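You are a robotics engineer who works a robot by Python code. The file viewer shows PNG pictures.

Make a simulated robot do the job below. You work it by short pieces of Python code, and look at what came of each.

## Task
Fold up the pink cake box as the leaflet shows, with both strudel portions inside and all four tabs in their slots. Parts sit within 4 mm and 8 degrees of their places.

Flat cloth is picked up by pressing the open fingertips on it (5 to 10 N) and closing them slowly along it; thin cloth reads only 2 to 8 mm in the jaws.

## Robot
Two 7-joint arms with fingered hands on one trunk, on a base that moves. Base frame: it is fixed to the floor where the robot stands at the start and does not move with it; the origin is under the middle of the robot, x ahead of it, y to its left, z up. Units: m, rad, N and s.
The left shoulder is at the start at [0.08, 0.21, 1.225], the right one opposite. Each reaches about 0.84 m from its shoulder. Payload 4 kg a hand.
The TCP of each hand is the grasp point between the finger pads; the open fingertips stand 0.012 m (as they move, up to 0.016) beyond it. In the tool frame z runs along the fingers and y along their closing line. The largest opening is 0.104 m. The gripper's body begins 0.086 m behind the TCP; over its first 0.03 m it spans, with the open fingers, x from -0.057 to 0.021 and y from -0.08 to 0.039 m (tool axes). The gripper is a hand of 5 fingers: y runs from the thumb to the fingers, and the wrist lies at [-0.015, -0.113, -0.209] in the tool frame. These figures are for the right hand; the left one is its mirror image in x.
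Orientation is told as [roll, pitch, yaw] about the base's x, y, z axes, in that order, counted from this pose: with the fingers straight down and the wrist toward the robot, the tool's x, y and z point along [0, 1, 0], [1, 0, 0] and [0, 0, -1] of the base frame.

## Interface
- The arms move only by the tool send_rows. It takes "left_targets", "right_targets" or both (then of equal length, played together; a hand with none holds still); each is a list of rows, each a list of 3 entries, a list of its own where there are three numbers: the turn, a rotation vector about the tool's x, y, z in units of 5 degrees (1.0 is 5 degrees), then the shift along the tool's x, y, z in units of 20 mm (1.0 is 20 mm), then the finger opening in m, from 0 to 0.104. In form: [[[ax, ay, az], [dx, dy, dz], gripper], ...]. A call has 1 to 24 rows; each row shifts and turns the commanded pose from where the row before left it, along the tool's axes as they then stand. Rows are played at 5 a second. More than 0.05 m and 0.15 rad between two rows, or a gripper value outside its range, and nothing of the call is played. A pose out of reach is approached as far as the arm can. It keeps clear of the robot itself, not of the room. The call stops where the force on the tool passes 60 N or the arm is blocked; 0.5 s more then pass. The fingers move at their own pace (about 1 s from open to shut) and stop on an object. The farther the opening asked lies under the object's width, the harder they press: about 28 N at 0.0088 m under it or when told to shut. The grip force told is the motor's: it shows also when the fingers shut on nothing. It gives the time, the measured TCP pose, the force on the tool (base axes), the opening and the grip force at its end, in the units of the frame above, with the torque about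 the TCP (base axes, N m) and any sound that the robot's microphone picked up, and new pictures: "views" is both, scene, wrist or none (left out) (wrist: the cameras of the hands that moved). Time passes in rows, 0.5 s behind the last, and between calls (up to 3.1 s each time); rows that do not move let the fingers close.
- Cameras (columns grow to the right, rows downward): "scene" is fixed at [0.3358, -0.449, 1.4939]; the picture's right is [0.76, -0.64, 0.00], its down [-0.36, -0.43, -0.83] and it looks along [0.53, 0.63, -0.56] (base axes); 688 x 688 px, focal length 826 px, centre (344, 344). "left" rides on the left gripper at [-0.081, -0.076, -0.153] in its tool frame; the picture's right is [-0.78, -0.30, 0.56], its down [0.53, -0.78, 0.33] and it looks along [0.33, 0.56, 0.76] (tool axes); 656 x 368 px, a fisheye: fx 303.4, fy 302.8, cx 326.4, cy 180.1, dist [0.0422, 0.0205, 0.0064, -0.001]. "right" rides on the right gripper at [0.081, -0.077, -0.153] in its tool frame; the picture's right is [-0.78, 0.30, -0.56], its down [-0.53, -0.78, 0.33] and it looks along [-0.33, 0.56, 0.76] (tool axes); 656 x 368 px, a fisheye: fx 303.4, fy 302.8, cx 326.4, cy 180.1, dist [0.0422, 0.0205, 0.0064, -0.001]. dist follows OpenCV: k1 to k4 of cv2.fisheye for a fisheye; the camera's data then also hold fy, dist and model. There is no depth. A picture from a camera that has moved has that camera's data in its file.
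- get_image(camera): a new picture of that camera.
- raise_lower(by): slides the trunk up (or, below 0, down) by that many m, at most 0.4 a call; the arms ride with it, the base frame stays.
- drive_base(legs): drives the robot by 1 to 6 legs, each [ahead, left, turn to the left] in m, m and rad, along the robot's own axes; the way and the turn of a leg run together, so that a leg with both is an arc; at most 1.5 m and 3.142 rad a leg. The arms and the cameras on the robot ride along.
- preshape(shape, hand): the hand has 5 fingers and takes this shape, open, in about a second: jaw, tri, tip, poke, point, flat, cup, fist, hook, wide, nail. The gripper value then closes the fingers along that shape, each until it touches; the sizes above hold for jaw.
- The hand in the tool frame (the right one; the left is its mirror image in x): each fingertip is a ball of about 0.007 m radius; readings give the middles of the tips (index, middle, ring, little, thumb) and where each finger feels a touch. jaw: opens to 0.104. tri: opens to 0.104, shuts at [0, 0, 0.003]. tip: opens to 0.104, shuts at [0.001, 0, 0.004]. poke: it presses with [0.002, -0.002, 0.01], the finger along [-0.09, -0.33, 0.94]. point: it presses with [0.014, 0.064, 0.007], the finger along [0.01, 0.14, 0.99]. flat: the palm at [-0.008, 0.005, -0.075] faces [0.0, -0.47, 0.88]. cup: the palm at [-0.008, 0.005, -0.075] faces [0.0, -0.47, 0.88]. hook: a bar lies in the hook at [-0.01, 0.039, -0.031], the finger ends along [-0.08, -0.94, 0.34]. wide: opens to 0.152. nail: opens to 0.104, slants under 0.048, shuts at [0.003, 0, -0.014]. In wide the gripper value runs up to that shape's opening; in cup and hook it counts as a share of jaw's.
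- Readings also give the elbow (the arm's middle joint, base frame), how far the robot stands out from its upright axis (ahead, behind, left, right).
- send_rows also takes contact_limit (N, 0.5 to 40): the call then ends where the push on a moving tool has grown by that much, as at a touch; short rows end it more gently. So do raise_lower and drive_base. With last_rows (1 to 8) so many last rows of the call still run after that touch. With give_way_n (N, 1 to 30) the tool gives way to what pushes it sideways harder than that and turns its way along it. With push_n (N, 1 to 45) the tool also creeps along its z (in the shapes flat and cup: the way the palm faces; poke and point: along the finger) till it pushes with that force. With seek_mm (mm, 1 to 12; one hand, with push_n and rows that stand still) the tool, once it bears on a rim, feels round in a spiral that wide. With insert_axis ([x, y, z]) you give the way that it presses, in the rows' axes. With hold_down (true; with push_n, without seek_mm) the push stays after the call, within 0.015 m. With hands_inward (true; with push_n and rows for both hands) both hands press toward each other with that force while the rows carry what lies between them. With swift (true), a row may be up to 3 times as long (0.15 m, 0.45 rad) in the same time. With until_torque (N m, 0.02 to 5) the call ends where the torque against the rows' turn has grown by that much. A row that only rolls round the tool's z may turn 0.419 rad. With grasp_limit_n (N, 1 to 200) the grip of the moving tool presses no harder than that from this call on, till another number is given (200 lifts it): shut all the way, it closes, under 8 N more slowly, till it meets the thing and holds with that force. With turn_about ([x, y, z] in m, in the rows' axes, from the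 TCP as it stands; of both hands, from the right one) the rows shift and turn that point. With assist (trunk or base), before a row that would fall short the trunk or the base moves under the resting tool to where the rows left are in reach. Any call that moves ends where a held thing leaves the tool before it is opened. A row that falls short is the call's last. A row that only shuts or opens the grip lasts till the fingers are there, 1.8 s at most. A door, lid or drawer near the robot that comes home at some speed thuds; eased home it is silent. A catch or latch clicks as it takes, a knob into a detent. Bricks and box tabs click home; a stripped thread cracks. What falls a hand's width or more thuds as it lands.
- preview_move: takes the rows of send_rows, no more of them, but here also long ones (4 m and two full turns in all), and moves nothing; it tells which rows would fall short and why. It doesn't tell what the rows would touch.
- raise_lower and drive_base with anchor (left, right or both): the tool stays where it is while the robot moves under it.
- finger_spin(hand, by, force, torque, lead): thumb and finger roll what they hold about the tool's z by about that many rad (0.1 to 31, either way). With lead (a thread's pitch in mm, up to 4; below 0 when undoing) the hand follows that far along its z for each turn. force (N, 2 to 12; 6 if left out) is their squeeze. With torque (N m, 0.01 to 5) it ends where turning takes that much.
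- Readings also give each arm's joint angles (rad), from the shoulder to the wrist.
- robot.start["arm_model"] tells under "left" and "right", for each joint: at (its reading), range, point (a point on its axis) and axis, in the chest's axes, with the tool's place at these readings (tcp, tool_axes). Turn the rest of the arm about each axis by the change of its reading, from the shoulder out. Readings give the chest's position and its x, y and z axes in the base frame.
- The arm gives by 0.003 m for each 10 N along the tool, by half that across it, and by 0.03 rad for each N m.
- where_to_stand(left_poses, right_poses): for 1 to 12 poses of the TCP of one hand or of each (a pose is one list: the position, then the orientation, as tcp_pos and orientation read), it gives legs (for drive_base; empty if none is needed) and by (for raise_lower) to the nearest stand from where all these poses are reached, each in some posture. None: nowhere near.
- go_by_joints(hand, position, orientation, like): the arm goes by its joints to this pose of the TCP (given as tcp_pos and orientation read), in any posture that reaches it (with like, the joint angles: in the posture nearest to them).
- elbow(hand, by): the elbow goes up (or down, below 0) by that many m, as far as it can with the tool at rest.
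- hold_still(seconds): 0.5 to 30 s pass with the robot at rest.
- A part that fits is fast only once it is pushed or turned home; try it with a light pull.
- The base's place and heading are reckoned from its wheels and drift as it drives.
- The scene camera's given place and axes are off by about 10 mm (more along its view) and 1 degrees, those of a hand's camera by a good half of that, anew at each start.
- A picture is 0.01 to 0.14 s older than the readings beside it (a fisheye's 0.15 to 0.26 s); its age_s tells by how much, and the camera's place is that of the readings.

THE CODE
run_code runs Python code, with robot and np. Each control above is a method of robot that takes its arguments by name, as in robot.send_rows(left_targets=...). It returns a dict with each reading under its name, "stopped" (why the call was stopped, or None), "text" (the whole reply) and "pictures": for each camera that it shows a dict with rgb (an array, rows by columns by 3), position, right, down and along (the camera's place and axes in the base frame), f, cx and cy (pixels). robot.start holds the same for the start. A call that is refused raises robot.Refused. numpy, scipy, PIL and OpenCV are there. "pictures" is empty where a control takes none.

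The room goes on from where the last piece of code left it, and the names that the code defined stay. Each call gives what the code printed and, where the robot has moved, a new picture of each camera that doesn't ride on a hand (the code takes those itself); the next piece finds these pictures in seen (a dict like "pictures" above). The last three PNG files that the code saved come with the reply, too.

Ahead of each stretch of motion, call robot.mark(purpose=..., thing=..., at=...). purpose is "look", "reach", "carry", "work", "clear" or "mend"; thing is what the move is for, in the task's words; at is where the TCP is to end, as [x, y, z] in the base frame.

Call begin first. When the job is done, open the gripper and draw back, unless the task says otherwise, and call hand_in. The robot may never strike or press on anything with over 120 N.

Request:
begin()

```text
The code runs in /workdir/runs/start0.
clock: 0.0
left_tcp_pos: [0.4443, 0.2764, 1.1462]
left_orientation: [-0.002, 0.002, 0.001]
left_wrist_force: [-0.1, 1.1, -0.2]
left_torque: [0.02, -0.01, -0.02]
left_width: 0.1038
left_gripper_force: 0.0
left_shape: jaw
left_fingertips: [[-0.0064, 0.0582, 0.0031], [0.0107, 0.0591, 0.0042], [0.0274, 0.0594, -0.0006], [0.0431, 0.0561, -0.0194], [-0.0002, -0.059, 0.0021]]
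left_joint angles: [0.932, 1.25, -0.668, 1.991, 1.038, -2.014, 0.543]
left_elbow: [0.2351, 0.443, 1.1184]
right_tcp_pos: [0.5545, -0.0651, 1.1463]
right_orientation: [-0.002, 0.002, -0.001]
right_wrist_force: [0.2, -0.1, 0.2]
right_torque: [0.01, -0.02, -0.02]
right_width: 0.1034
right_gripper_force: 0.0
right_shape: jaw
right_fingertips: [[0.0066, 0.0579, 0.0036], [-0.0102, 0.0595, 0.0045], [-0.0271, 0.0593, -0.0005], [-0.0429, 0.0577, -0.02], [0.0006, -0.059, 0.002]]
right_joint angles: [-0.531, 1.155, 0.25, 1.543, -0.483, -1.988, -0.003]
right_elbow: [0.3074, -0.0729, 1.0889]
trunk travel left (down, up): [-0.6, 0.24]
robot x, y, heading: [-0.0023, 0.0043, -0.004]
stands out: [0.63, 0.27, 0.52, 0.297]
chest position: [0.0032, 0.0007, 1.2252]
chest axes: [[1.0, 0.0, -0.0027], [0.0, 1.0, -0.0012], [0.0027, 0.0012, 1.0]]
at 0 s; pictures: scene
```

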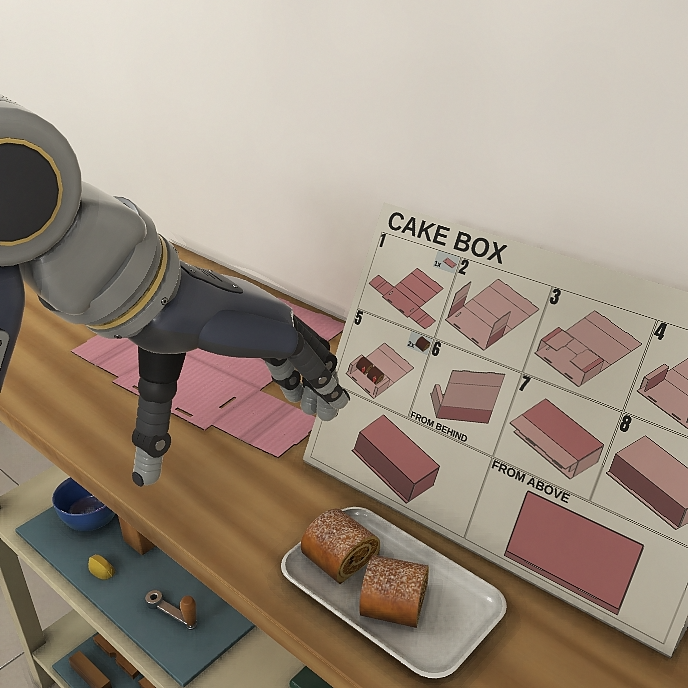

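```python
from PIL import Image
import numpy as np, cv2
print(robot.start.keys())
for k,v in robot.start.items():
    if k not in ('pictures','text','arm_model'): print(k,v)
print(robot.start['arm_model'])
P={}
for c in ['scene','left','right']:
    r=robot.get_image(camera=c)
    p=r['pictures'][c]; P[c]=p
    print({k:v for k,v in p.items() if k!='rgb'})
    im=Image.fromarray(p['rgb'])
    if c=='scene':
        im=im.crop((290,190,688,660)).resize((1194,1410),Image.LANCZOS)
    else: im=im.resize((1312,736),Image.LANCZOS)
    im.save(c+'.png')
```

```text
dict_keys(['stopped', 'text', 'clock', 'left_tcp_pos', 'left_orientation', 'left_wrist_force', 'left_torque', 'left_width', 'left_gripper_force', 'left_shape', 'left_fingertips', 'left_joint angles', 'left_elbow', 'right_tcp_pos', 'right_orientation', 'right_wrist_force', 'right_torque', 'right_width', 'right_gripper_force', 'right_shape', 'right_fingertips', 'right_joint angles', 'right_elbow', 'trunk travel left (down, up)', 'robot x, y, heading', 'stands out', 'chest position', 'chest axes', 'pictures', 'arm_model'])
stopped None
clock 0.0
left_tcp_pos [0.4443, 0.2764, 1.1462]
left_orientation [-0.002, 0.002, 0.001]
left_wrist_force [-0.1, 1.1, -0.2]
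left_torque [0.02, -0.01, -0.02]
left_width 0.1038
left_gripper_force 0.0
left_shape jaw
left_fingertips [[-0.0064, 0.0582, 0.0031], [0.0107, 0.0591, 0.0042], [0.0274, 0.0594, -0.0006], [0.0431, 0.0561, -0.0194], [-0.0002, -0.059, 0.0021]]
left_joint angles [0.932, 1.25, -0.668, 1.991, 1.038, -2.014, 0.543]
left_elbow [0.2351, 0.443, 1.1184]
right_tcp_pos [0.5545, -0.0651, 1.1463]
right_orientation [-0.002, 0.002, -0.001]
right_wrist_force [0.2, -0.1, 0.2]
right_torque [0.01, -0.02, -0.02]
right_width 0.1034
right_gripper_force 0.0
right_shape jaw
right_fingertips [[0.0066, 0.0579, 0.0036], [-0.0102, 0.0595, 0.0045], [-0.0271, 0.0593, -0.0005], [-0.0429, 0.0577, -0.02], [0.0006, -0.059, 0.002]]
right_joint angles [-0.531, 1.155, 0.25, 1.543, -0.483, -1.988, -0.003]
right_elbow [0.3074, -0.0729, 1.0889]
trunk travel left (down, up) [-0.6, 0.24]
robot x, y, heading [-0.0023, 0.0043, -0.004]
stands out [0.63, 0.27, 0.52, 0.297]
chest position [0.0032, 0.0007, 1.2252]
chest axes [[1.0, 0.0, -0.0027], [0.0, 1.0, -0.0012], [0.0027, 0.0012, 1.0]]
{'left': {'at': [0.93218, 1.24913, -0.66881, 1.99072, 1.03917, -2.01446, 0.54245], 'range': [[-1.8675, 1.8675], [-1.15192, 2.16421], [-2.56563, 2.56563], [0.03491, 2.56563], [-2.86234, 2.86234], [-2.00713, 2.00713], [-3.00197, 3.00197]], 'point': [[0.0765, 0.2084, 0.0706], [0.0767, 0.2085, 0.0006], [0.1276, 0.2771, -0.0277], [0.2337, 0.4406, -0.1085], [0.2524, 0.3832, -0.0312], [0.3252, 0.2879, 0.1339], [0.3675, 0.288, 0.0781]], 'axis': [[-0.0027, -0.0012, 1.0], [0.8029, -0.5961, 0.0015], [-0.5664, -0.7621, 0.3137], [0.5147, -0.6243, -0.5876], [-0.3569, 0.4671, -0.809], [-0.411, -0.8562, -0.3131], [-0.6044, -0.0012, 0.7967]], 'slides': [False, False, False, False, False, False, False], 'tcp': [0.4393, 0.2732, -0.075], 'tool_axes': [[-0.0003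, 1.0, 0.0012], [1.0, 0.0003, 0.0033], [0.0033, 0.0012, -1.0]]}, 'right': {'at': [-0.52988, 1.15593, 0.25028, 1.5427, -0.48293, -1.98863, -0.00367], 'range': [[-1.8675, 1.8675], [-1.15192, 2.16421], [-2.56563, 2.56563], [0.03491, 2.56563], [-2.86234, 2.86234], [-2.00713, 2.00713], [-3.00197, 3.00197]], 'point': [[0.0765, -0.2116, 0.0701], [0.0767, -0.2115, 0.0001], [0.1478, -0.1698, -0.036], [0.3047, -0.0722, -0.1378], [0.3354, -0.0819, -0.0452], [0.4337, -0.0828, 0.1336], [0.476, -0.0827, 0.0779]], 'axis': [[0.0027, 0.0012, -1.0], [0.5054, -0.8629, 0.0003], [0.7908, 0.463, -0.4004], [0.4041, -0.8862, -0.2266], [0.4817, -0.0044, 0.8763], [-0.0032, -1.0, -0.0032], [0.6054, 0.0007, -0.7959]], 'slides': [False, False, False, False, False, False, False], 'tcp': [0.5481, -0.0676, -0.0751], 'tool_axes': [[0.0003, 1.0, 0.0011], [1.0, -0.0003, 0.0045], [0.0045, 0.0011, -1.0]]}}
{'position': array([ 0.3358, -0.449 ,  1.4939]), 'right': array([ 0.7643, -0.6449,  0.    ]), 'down': array([-0.3636, -0.4308, -0.826 ]), 'along': array([ 0.5327,  0.6313, -0.5637]), 'f': 825.9, 'cx': 344.0, 'cy': 344.0, 'age_s': 0.067}
{'position': array([0.3695, 0.1954, 1.2986]), 'right': array([-0.2977, -0.7773, -0.5542]), 'down': array([-0.7782,  0.5338, -0.3307]), 'along': array([ 0.5529,  0.3329, -0.7638]), 'f': 303.4, 'cx': 326.4, 'cy': 180.1, 'fy': 302.8, 'dist': array([ 0.0422,  0.0205,  0.0064, -0.001 ]), 'model': 'fisheye', 'age_s': 0.22}
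{'position': array([0.4771, 0.0163, 1.299 ]), 'right': array([ 0.2966, -0.7763,  0.5563]), 'down': array([-0.7772, -0.5346, -0.3317]), 'along': array([ 0.5549, -0.3341, -0.7619]), 'f': 303.4, 'cx': 326.4, 'cy': 180.1, 'fy': 302.8, 'dist': array([ 0.0422,  0.0205,  0.0064, -0.001 ]), 'model': 'fisheye', 'age_s': 0.187}
at 0 s; pictures: scene.png, left.png, right.png
```

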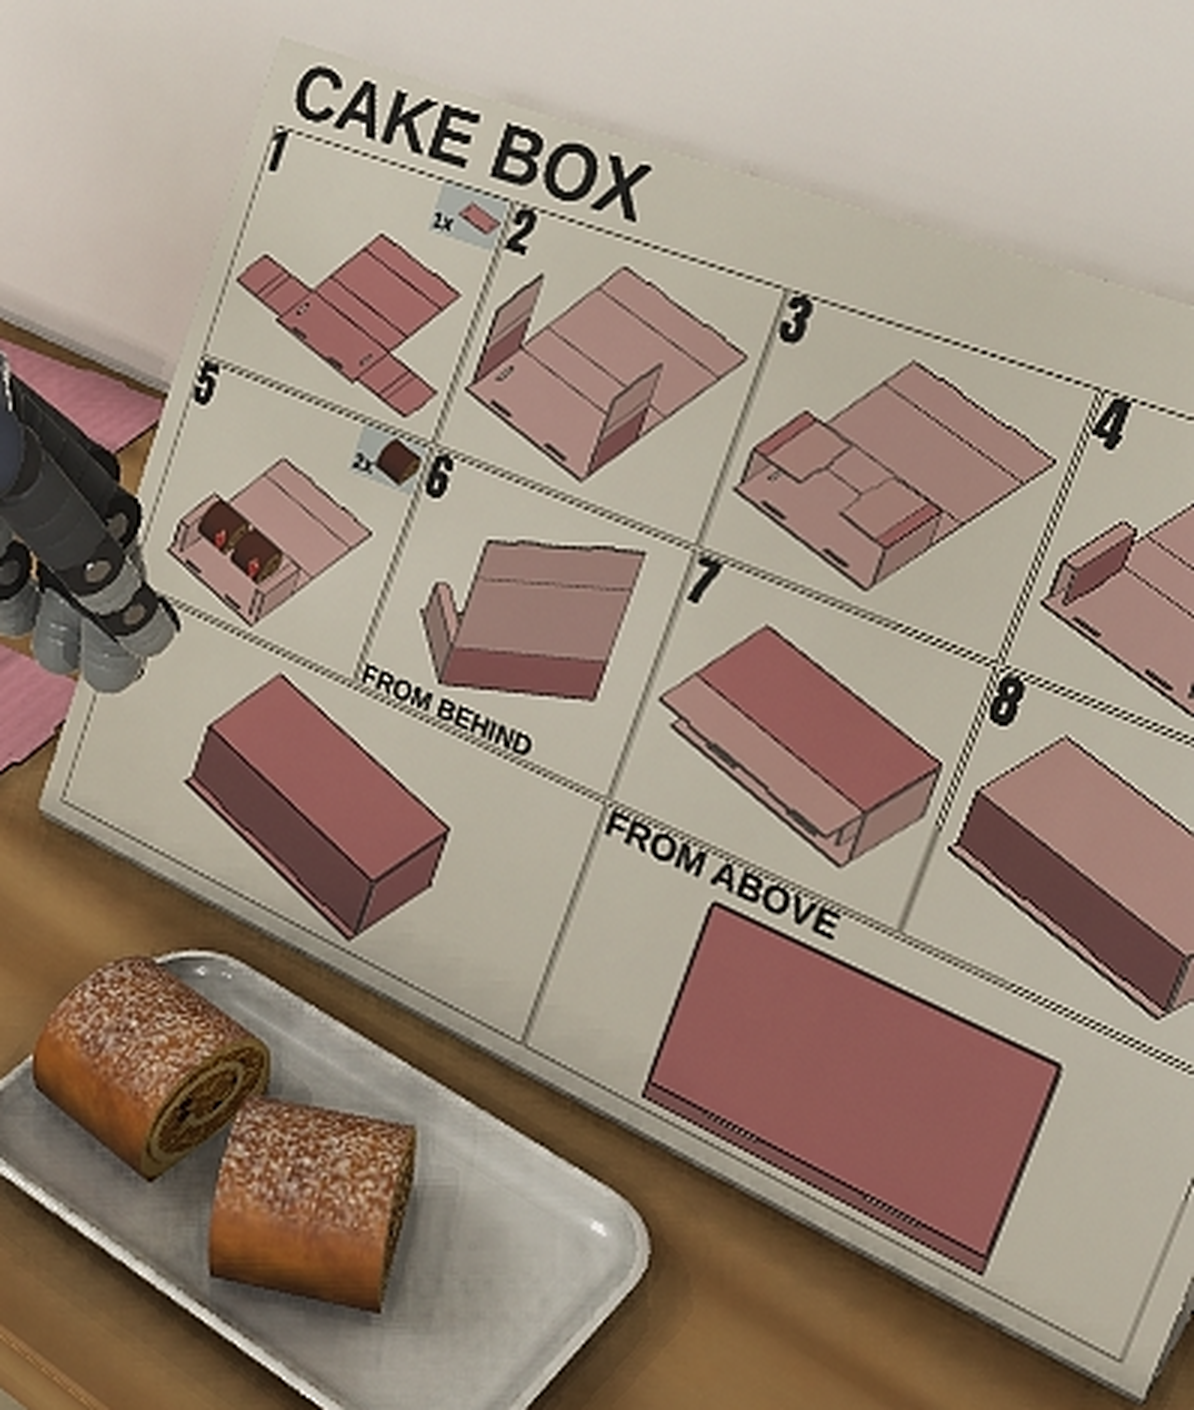

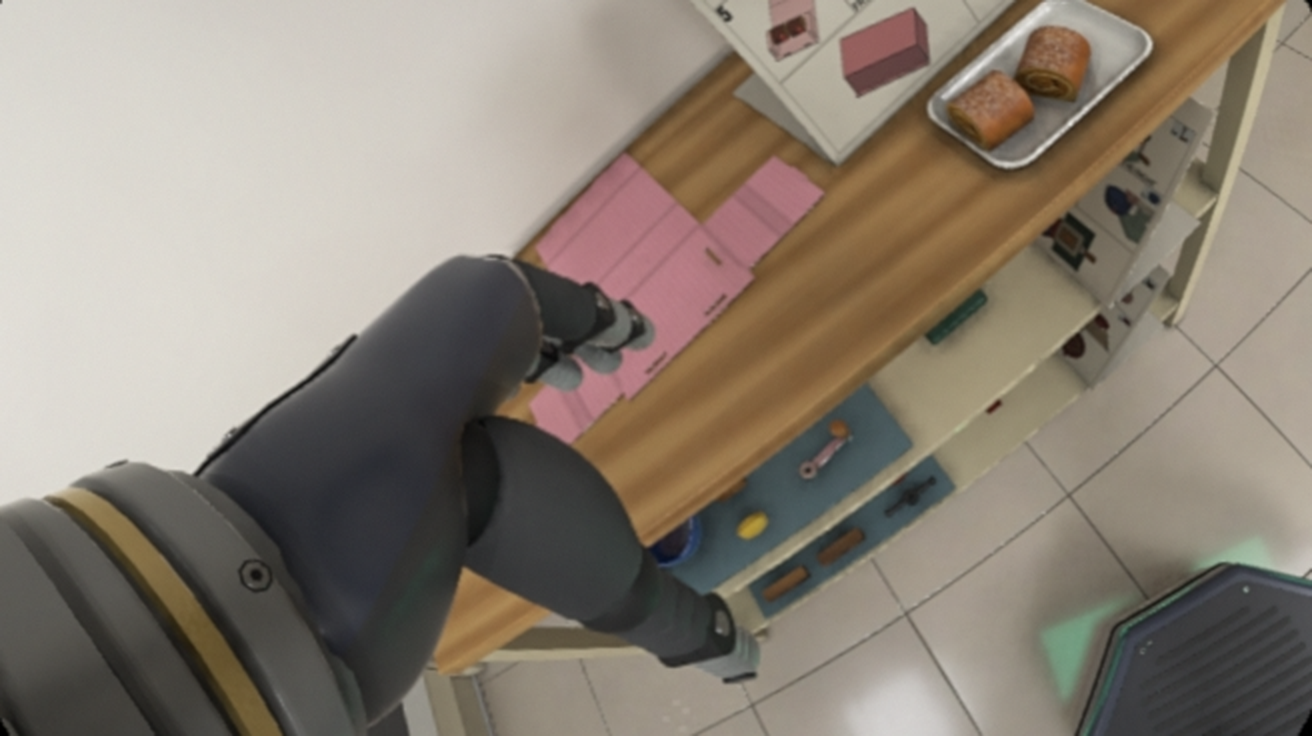

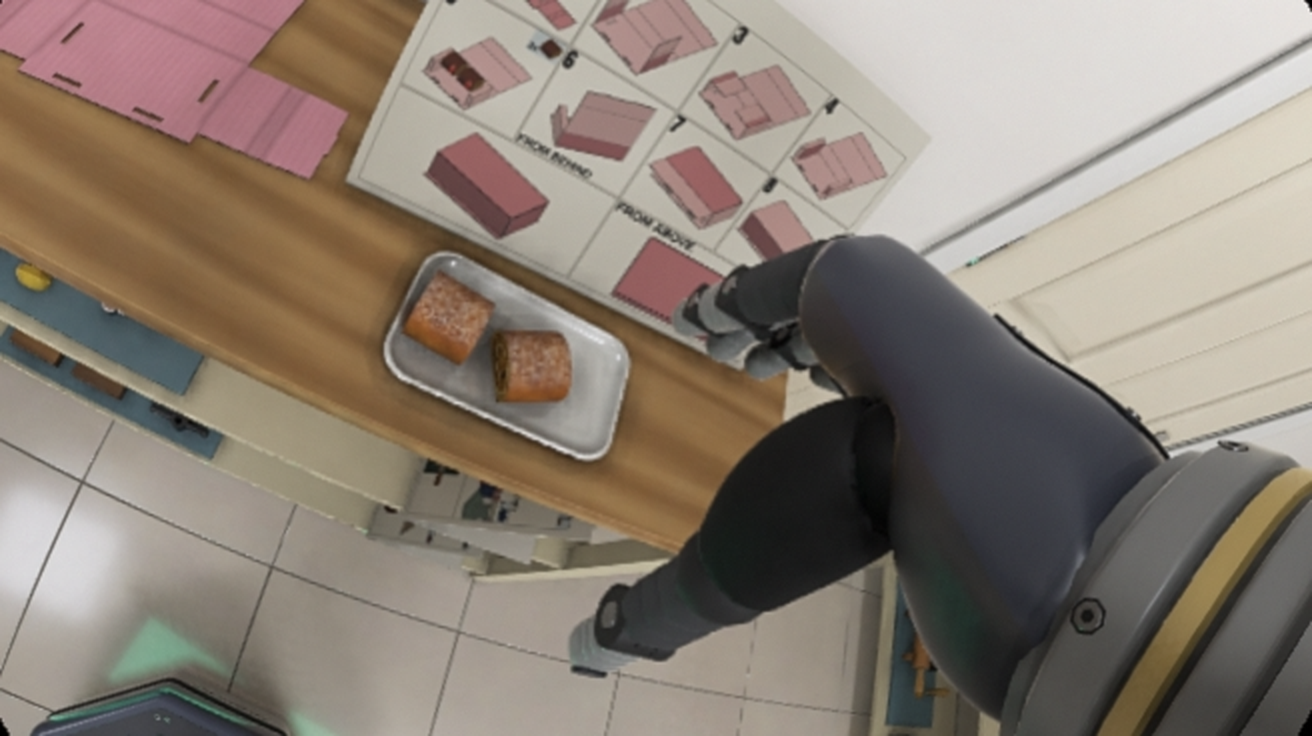

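```python
def ray(p,u,v):
    if 'dist' in p:
        x=(u-p['cx'])/p['f']; y=(v-p['cy'])/p['fy']
        td=np.hypot(x,y); th=td; k=p['dist']
        for _ in range(20):
            f=th*(1+k[0]*th**2+k[1]*th**4+k[2]*th**6+k[3]*th**8)-td
            df=1+3*k[0]*th**2+5*k[1]*th**4+7*k[2]*th**6+9*k[3]*th**8
            th-=f/df
        s=np.sin(th)/max(td,1e-9)
        d=x*s*p['right']+y*s*p['down']+np.cos(th)*p['along']
    else:
        d=(u-p['cx'])/p['f']*p['right']+(v-p['cy'])/p['f']*p['down']+p['along']
    return d/np.linalg.norm(d)
def proj(p,X):
    X=np.asarray(X,float); d=X-p['position']
    x=d@p['right'];y=d@p['down'];z=d@p['along']
    if 'dist' in p:
        r=np.hypot(x,y); th=np.arctan2(r,z);k=p['dist']
        td=th*(1+k[0]*th**2+k[1]*th**4+k[2]*th**6+k[3]*th**8)
        s=td/np.maximum(r,1e-9)
        return np.stack([p['cx']+p['f']*x*s,p['cy']+p['fy']*y*s],-1)
    return np.stack([p['cx']+p['f']*x/z,p['cy']+p['f']*y/z],-1)
def onz(p,u,v,z):
    d=ray(p,u,v); return p['position']+d*(z-p['position'][2])/d[2]
def tri(obs):
    A=np.zeros((3,3));b=np.zeros(3)
    for p,u,v in obs:
        d=ray(p,u,v);M=np.eye(3)-np.outer(d,d);A+=M;b+=M@p['position']
    X=np.linalg.solve(A,b)
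    return X,[ (proj(p,X)-[u,v]).round(1).tolist() for p,u,v in obs]
def crop(p,box,s,name=None):
    im=Image.fromarray(p['rgb']).crop(box).resize((int((box[2]-box[0])*s),int((box[3]-box[1])*s)),Image.BICUBIC)
    if name: im.save(name)
    return im
P0=dict(P)
crop(P['scene'],(335,225,560,430),6,'a.png')
crop(P['scene'],(480,280,688,540),6,'b.png')
crop(P['right'],(200,0,470,160),5,'c.png')
```

```text
at 0 s; pictures: a.png, b.png, c.png
```

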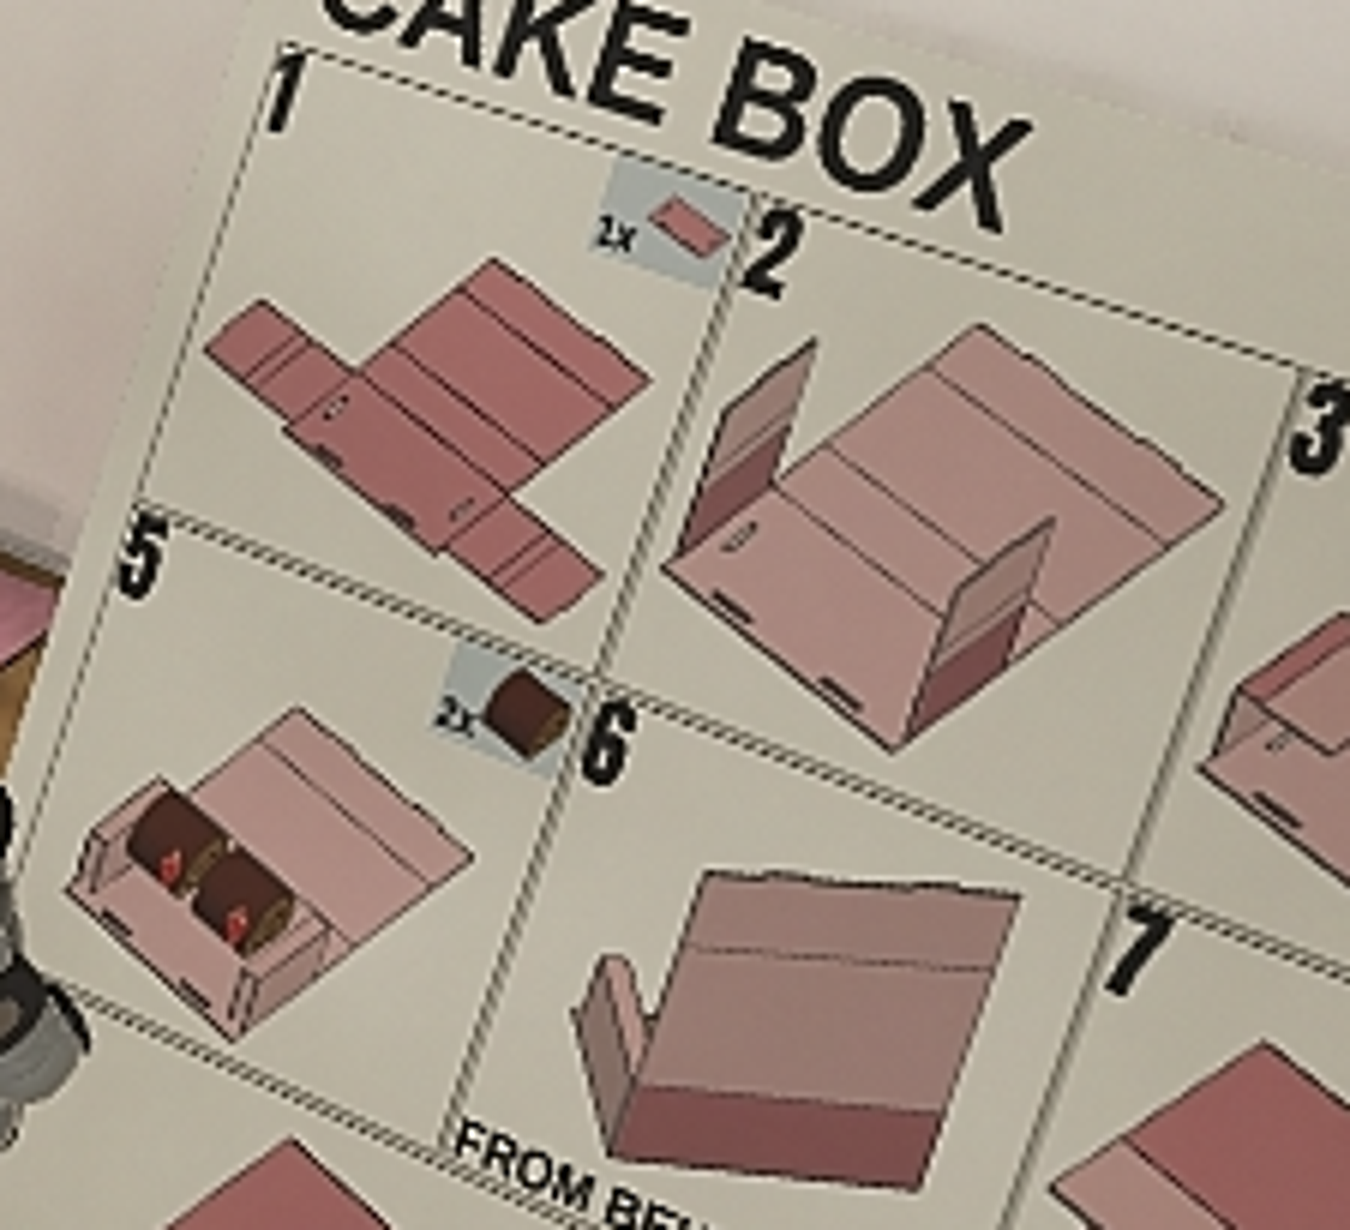

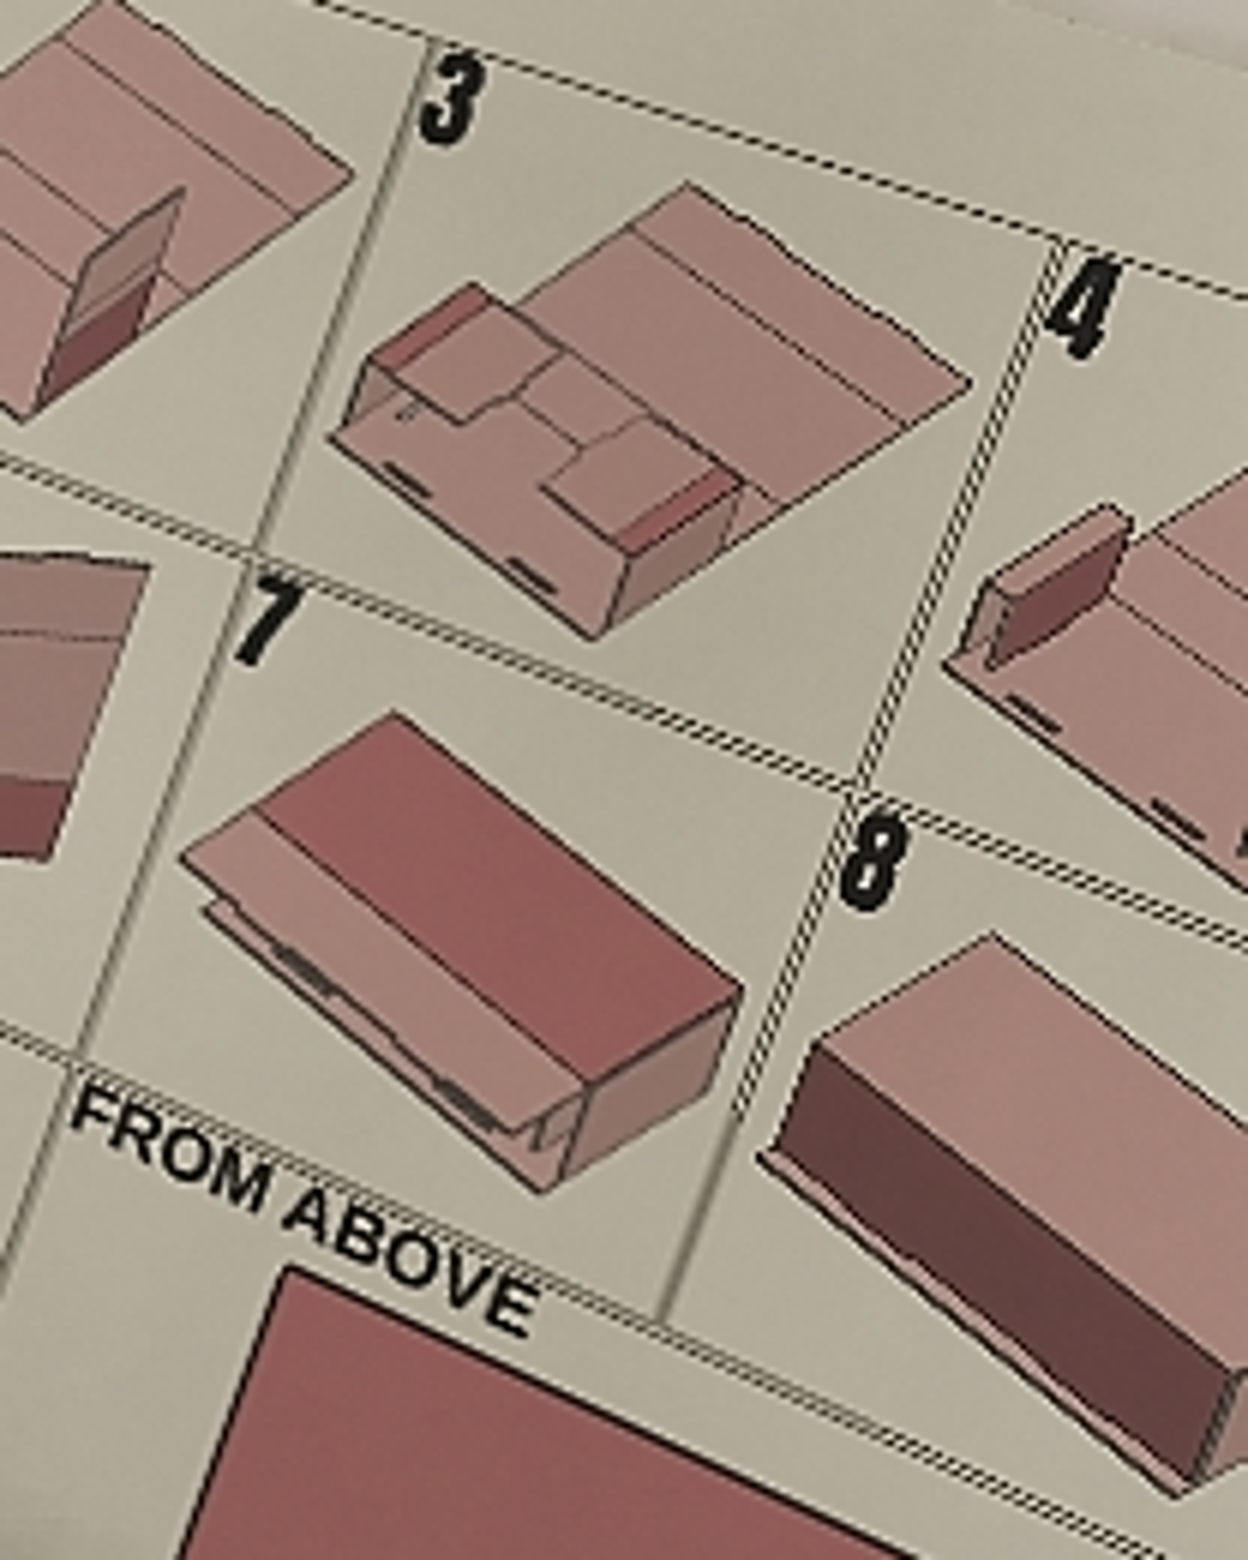

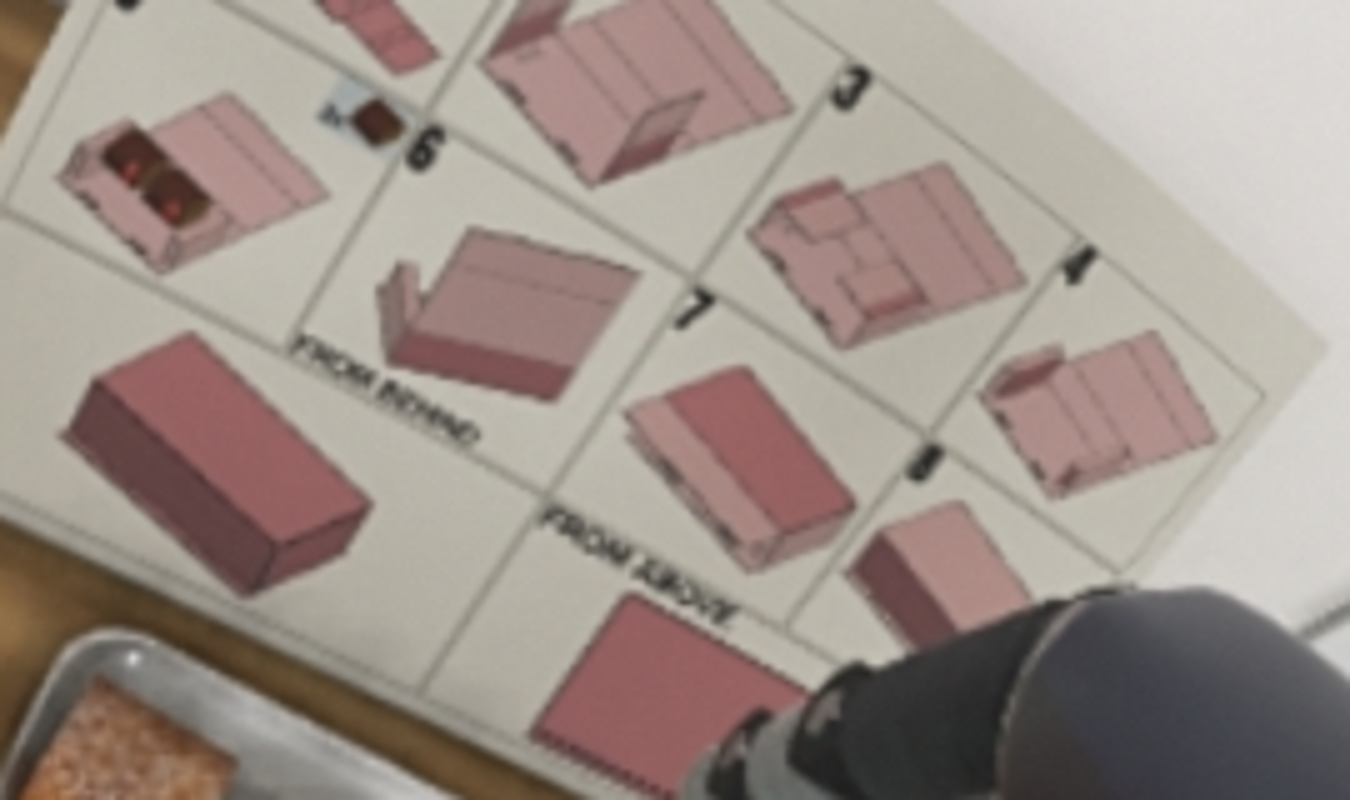

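```python
crop(P['scene'],(60,280,360,480),4.5,'a.png')
crop(P['left'],(250,60,430,230),7,'b.png')
crop(P['right'],(0,0,190,100),7,'c.png')
```

```text
at 0 s; pictures: a.png, b.png, c.png
```

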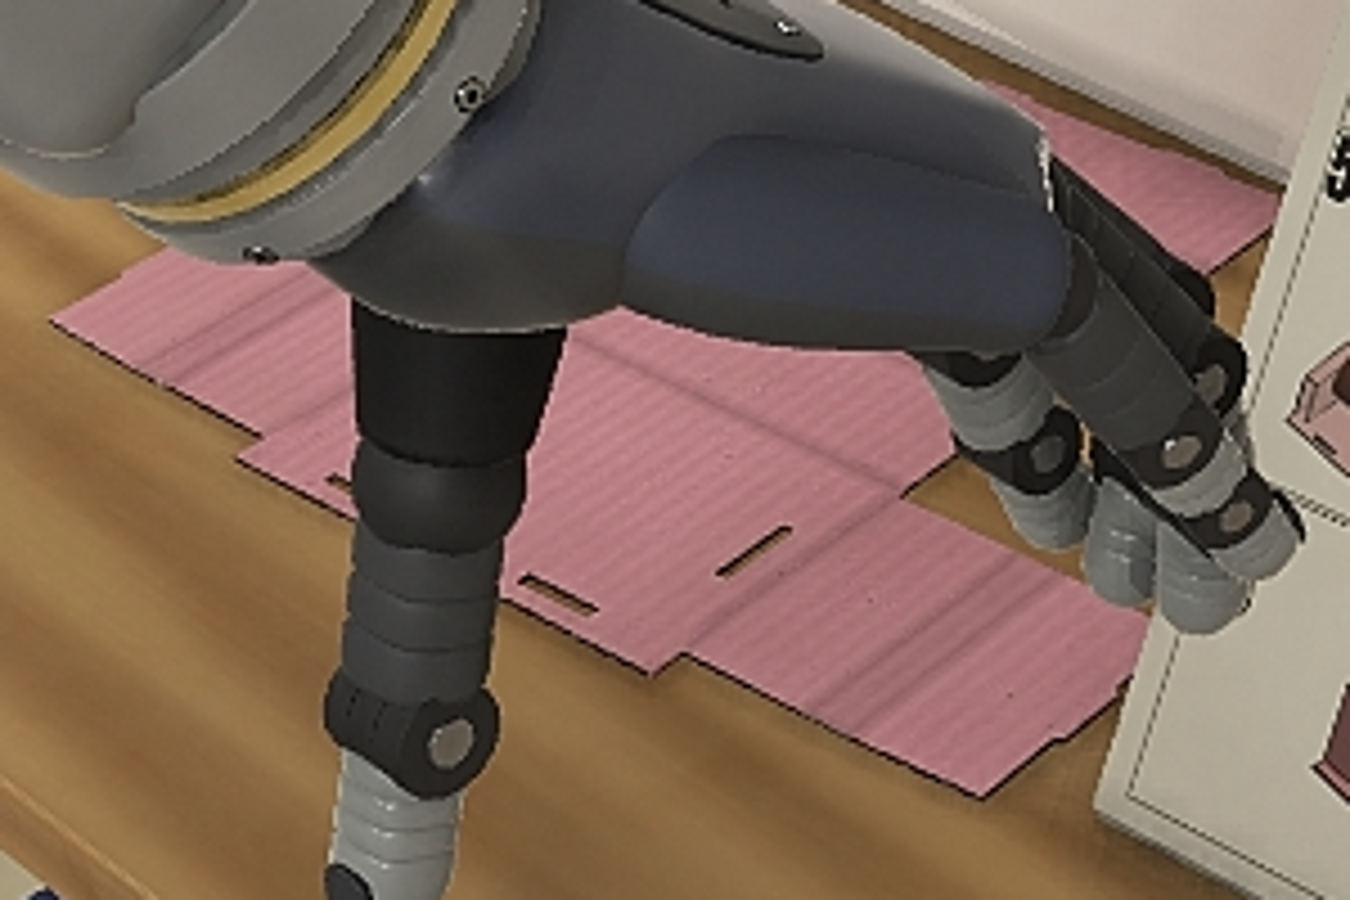

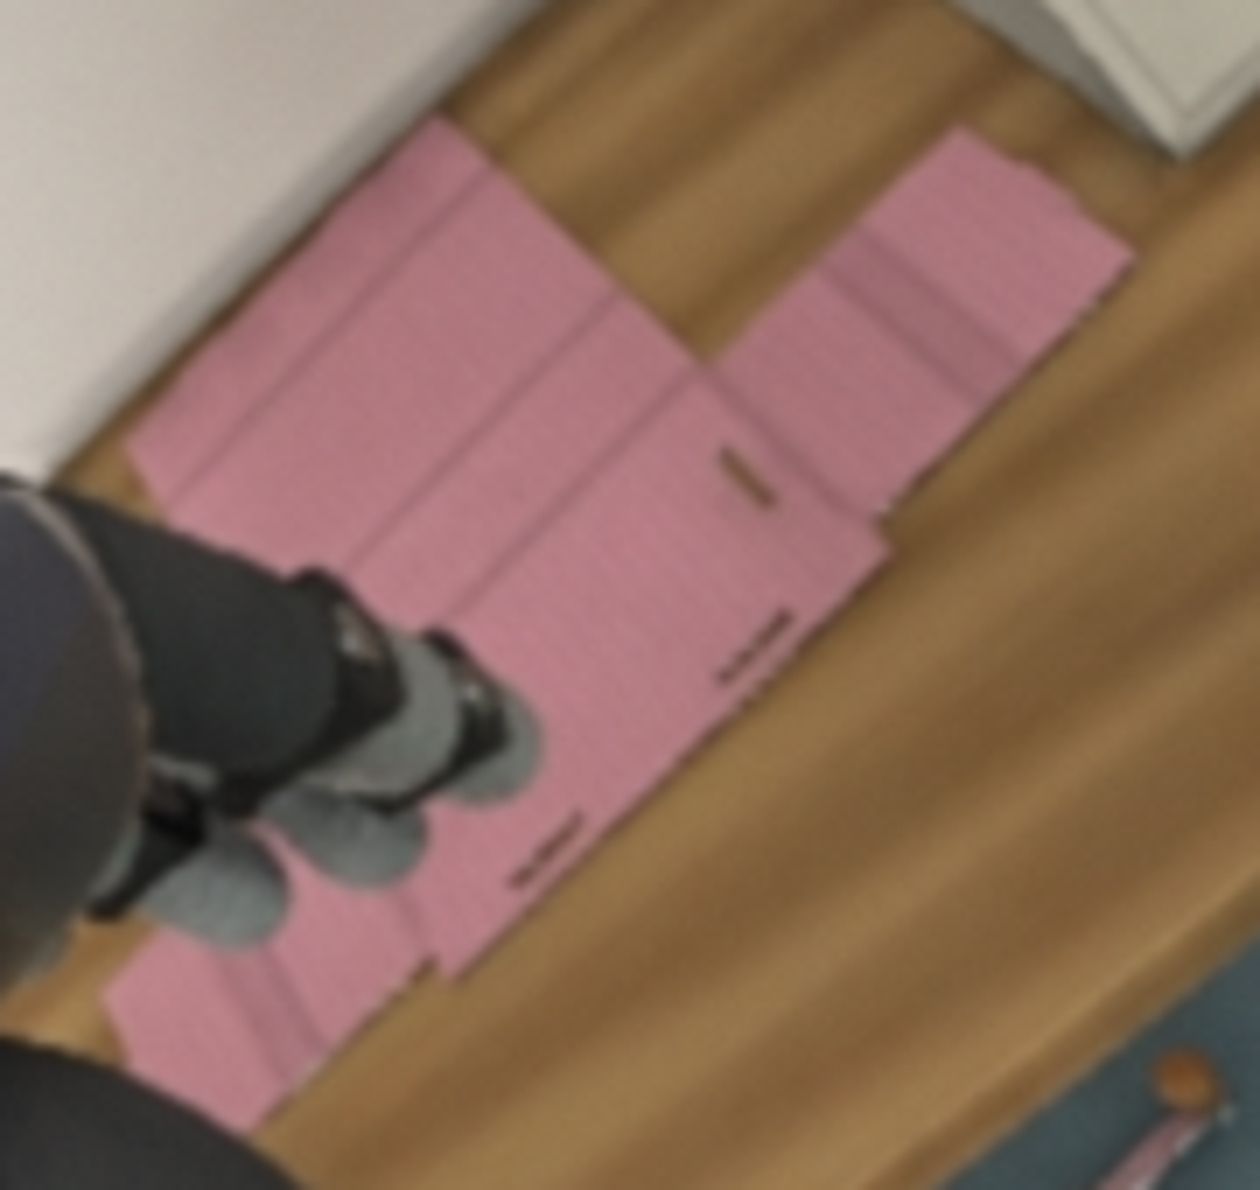

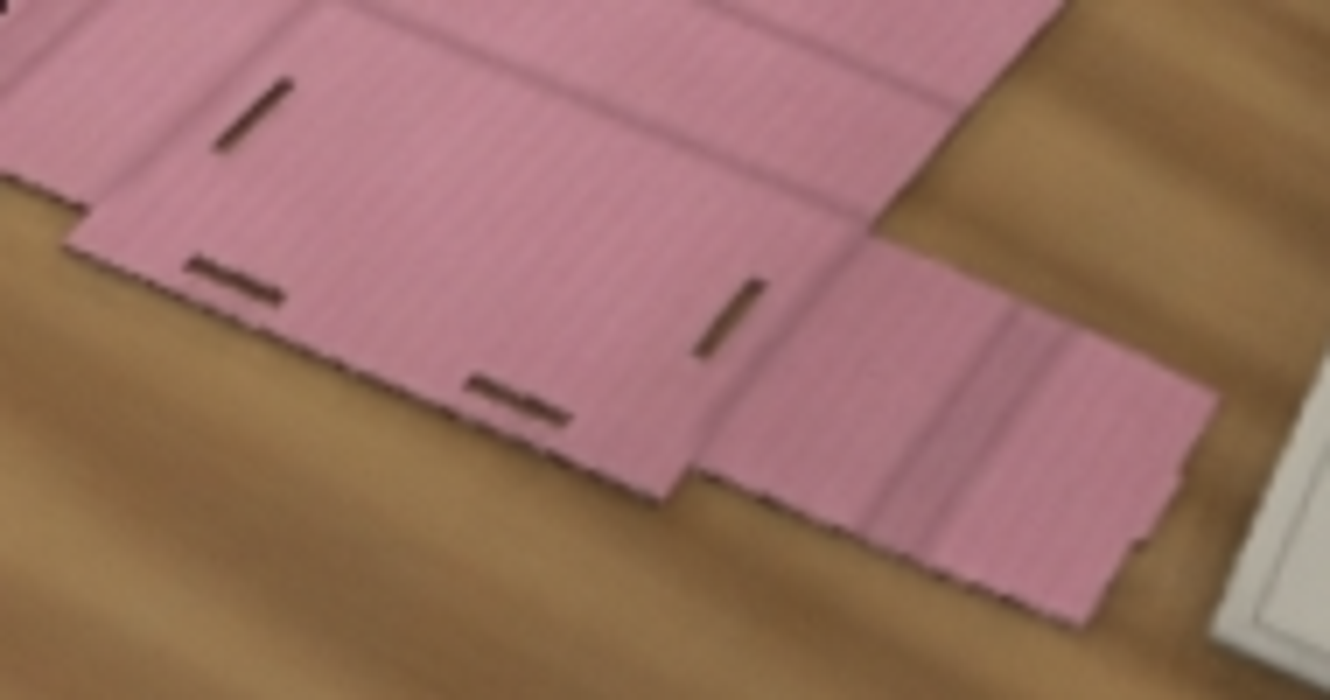

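```python
S=lambda u,v:(P0['scene'],60+u/4.5,280+v/4.5)
L=lambda u,v:(P0['left'],250+u/7,60+v/7)
R=lambda u,v:(P0['right'],u/7,v/7)
pts={'A':[S(652,677),L(892,548),R(663,502)],'B':[S(237,460),L(452,984),R(63,246)],'C':[S(902,497),L(708,364),R(870,235)],
'D':[S(982,798),L(1136,255),R(1084,628)],'E':[L(961,124),R(1220,396)],'F':[S(755,550),L(748,478),R(730,318)],'G':[S(559,593),L(756,647),R(517,400)],'I':[S(1095,808),L(1180,160),R(1210,633)],'G2':[L(546,852),R(235,280)]}
for k,o in pts.items():
    X,e=tri(o); print(k,X.round(4),e, tri(o[-2:])[0].round(4))
```

```text
A [0.7209 0.2712 0.8299] [[3.3, -8.1], [-1.1, 1.4], [0.3, 6.7]] [0.716  0.2679 0.8468]
B [0.6835 0.4452 0.826 ] [[3.3, -8.9], [-0.8, 1.7], [0.9, 7.5]] [0.6784 0.4354 0.8468]
C [0.819  0.2913 0.8322] [[2.2, -7.4], [-1.3, 0.6], [-0.3, 6.4]] [0.813  0.2885 0.8465]
D [0.7589 0.1693 0.8303] [[2.9, -6.5], [-1.6, 0.5], [-0.4, 6.1]] [0.7554 0.1689 0.8421]
E [0.8335 0.1862 0.8461] [[-2.9, -2.0], [-1.1, 3.9]] [0.8335 0.1862 0.8461]
F [0.7719 0.2973 0.8326] [[2.6, -7.5], [-1.4, 0.6], [-0.2, 6.9]] [0.767  0.2942 0.8471]
G [0.7193 0.3185 0.8315] [[2.8, -7.8], [-1.4, 1.2], [0.5, 7.1]] [0.7137 0.3136 0.8491]
I [0.7762 0.1431 0.8339] [[2.6, -6.1], [-1.9, 0.2], [-0.5, 6.1]] [0.7723 0.1432 0.8452]
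G2 [0.6968 0.3934 0.8484] [[-2.5, -1.7], [-0.7, 3.6]] [0.6968 0.3934 0.8484]
at 0 s; pictures: none, as the robot has not moved
```

```python
from PIL import ImageDraw
def ortho(p,z,x0,x1,y0,y1,res=0.001,grid=0.05,name=None):
    xs=np.arange(x1,x0,-res); ys=np.arange(y1,y0,-res)
    X=np.stack([*np.meshgrid(xs,ys,indexing='ij'),np.full((len(xs),len(ys)),z)],-1)
    uv=proj(p,X).astype(np.float32)
    im=Image.fromarray(cv2.remap(p['rgb'],uv[...,0]-0.5,uv[...,1]-0.5,cv2.INTER_CUBIC))
    d=ImageDraw.Draw(im)
    if grid:
        for x in np.arange(np.ceil(x0/grid)*grid,x1,grid):
            r=(x1-x)/res; d.line([(0,r),(12,r)],fill='cyan'); d.text((14,r-5),'%.2f'%x,fill='cyan')
            for y in np.arange(np.ceil(y0/grid)*grid,y1,grid):
                c=(y1-y)/res; d.line([(c-2,r),(c+2,r)],fill='cyan'); d.line([(c,r-2),(c,r+2)],fill='cyan')
        for y in np.arange(np.ceil(y0/grid)*grid,y1,grid):
            c=(y1-y)/res; d.text((c-10,2),'%.2f'%y,fill='cyan')
    if name: im.save(name)
    return im
for c,n in zip(['scene','left','right'],'abc'):
    ortho(P0[c],0.84,0.45,1.15,-0.45,0.85,name=n+'.png')
```

```text
at 0 s; pictures: a.png, b.png, c.png
```

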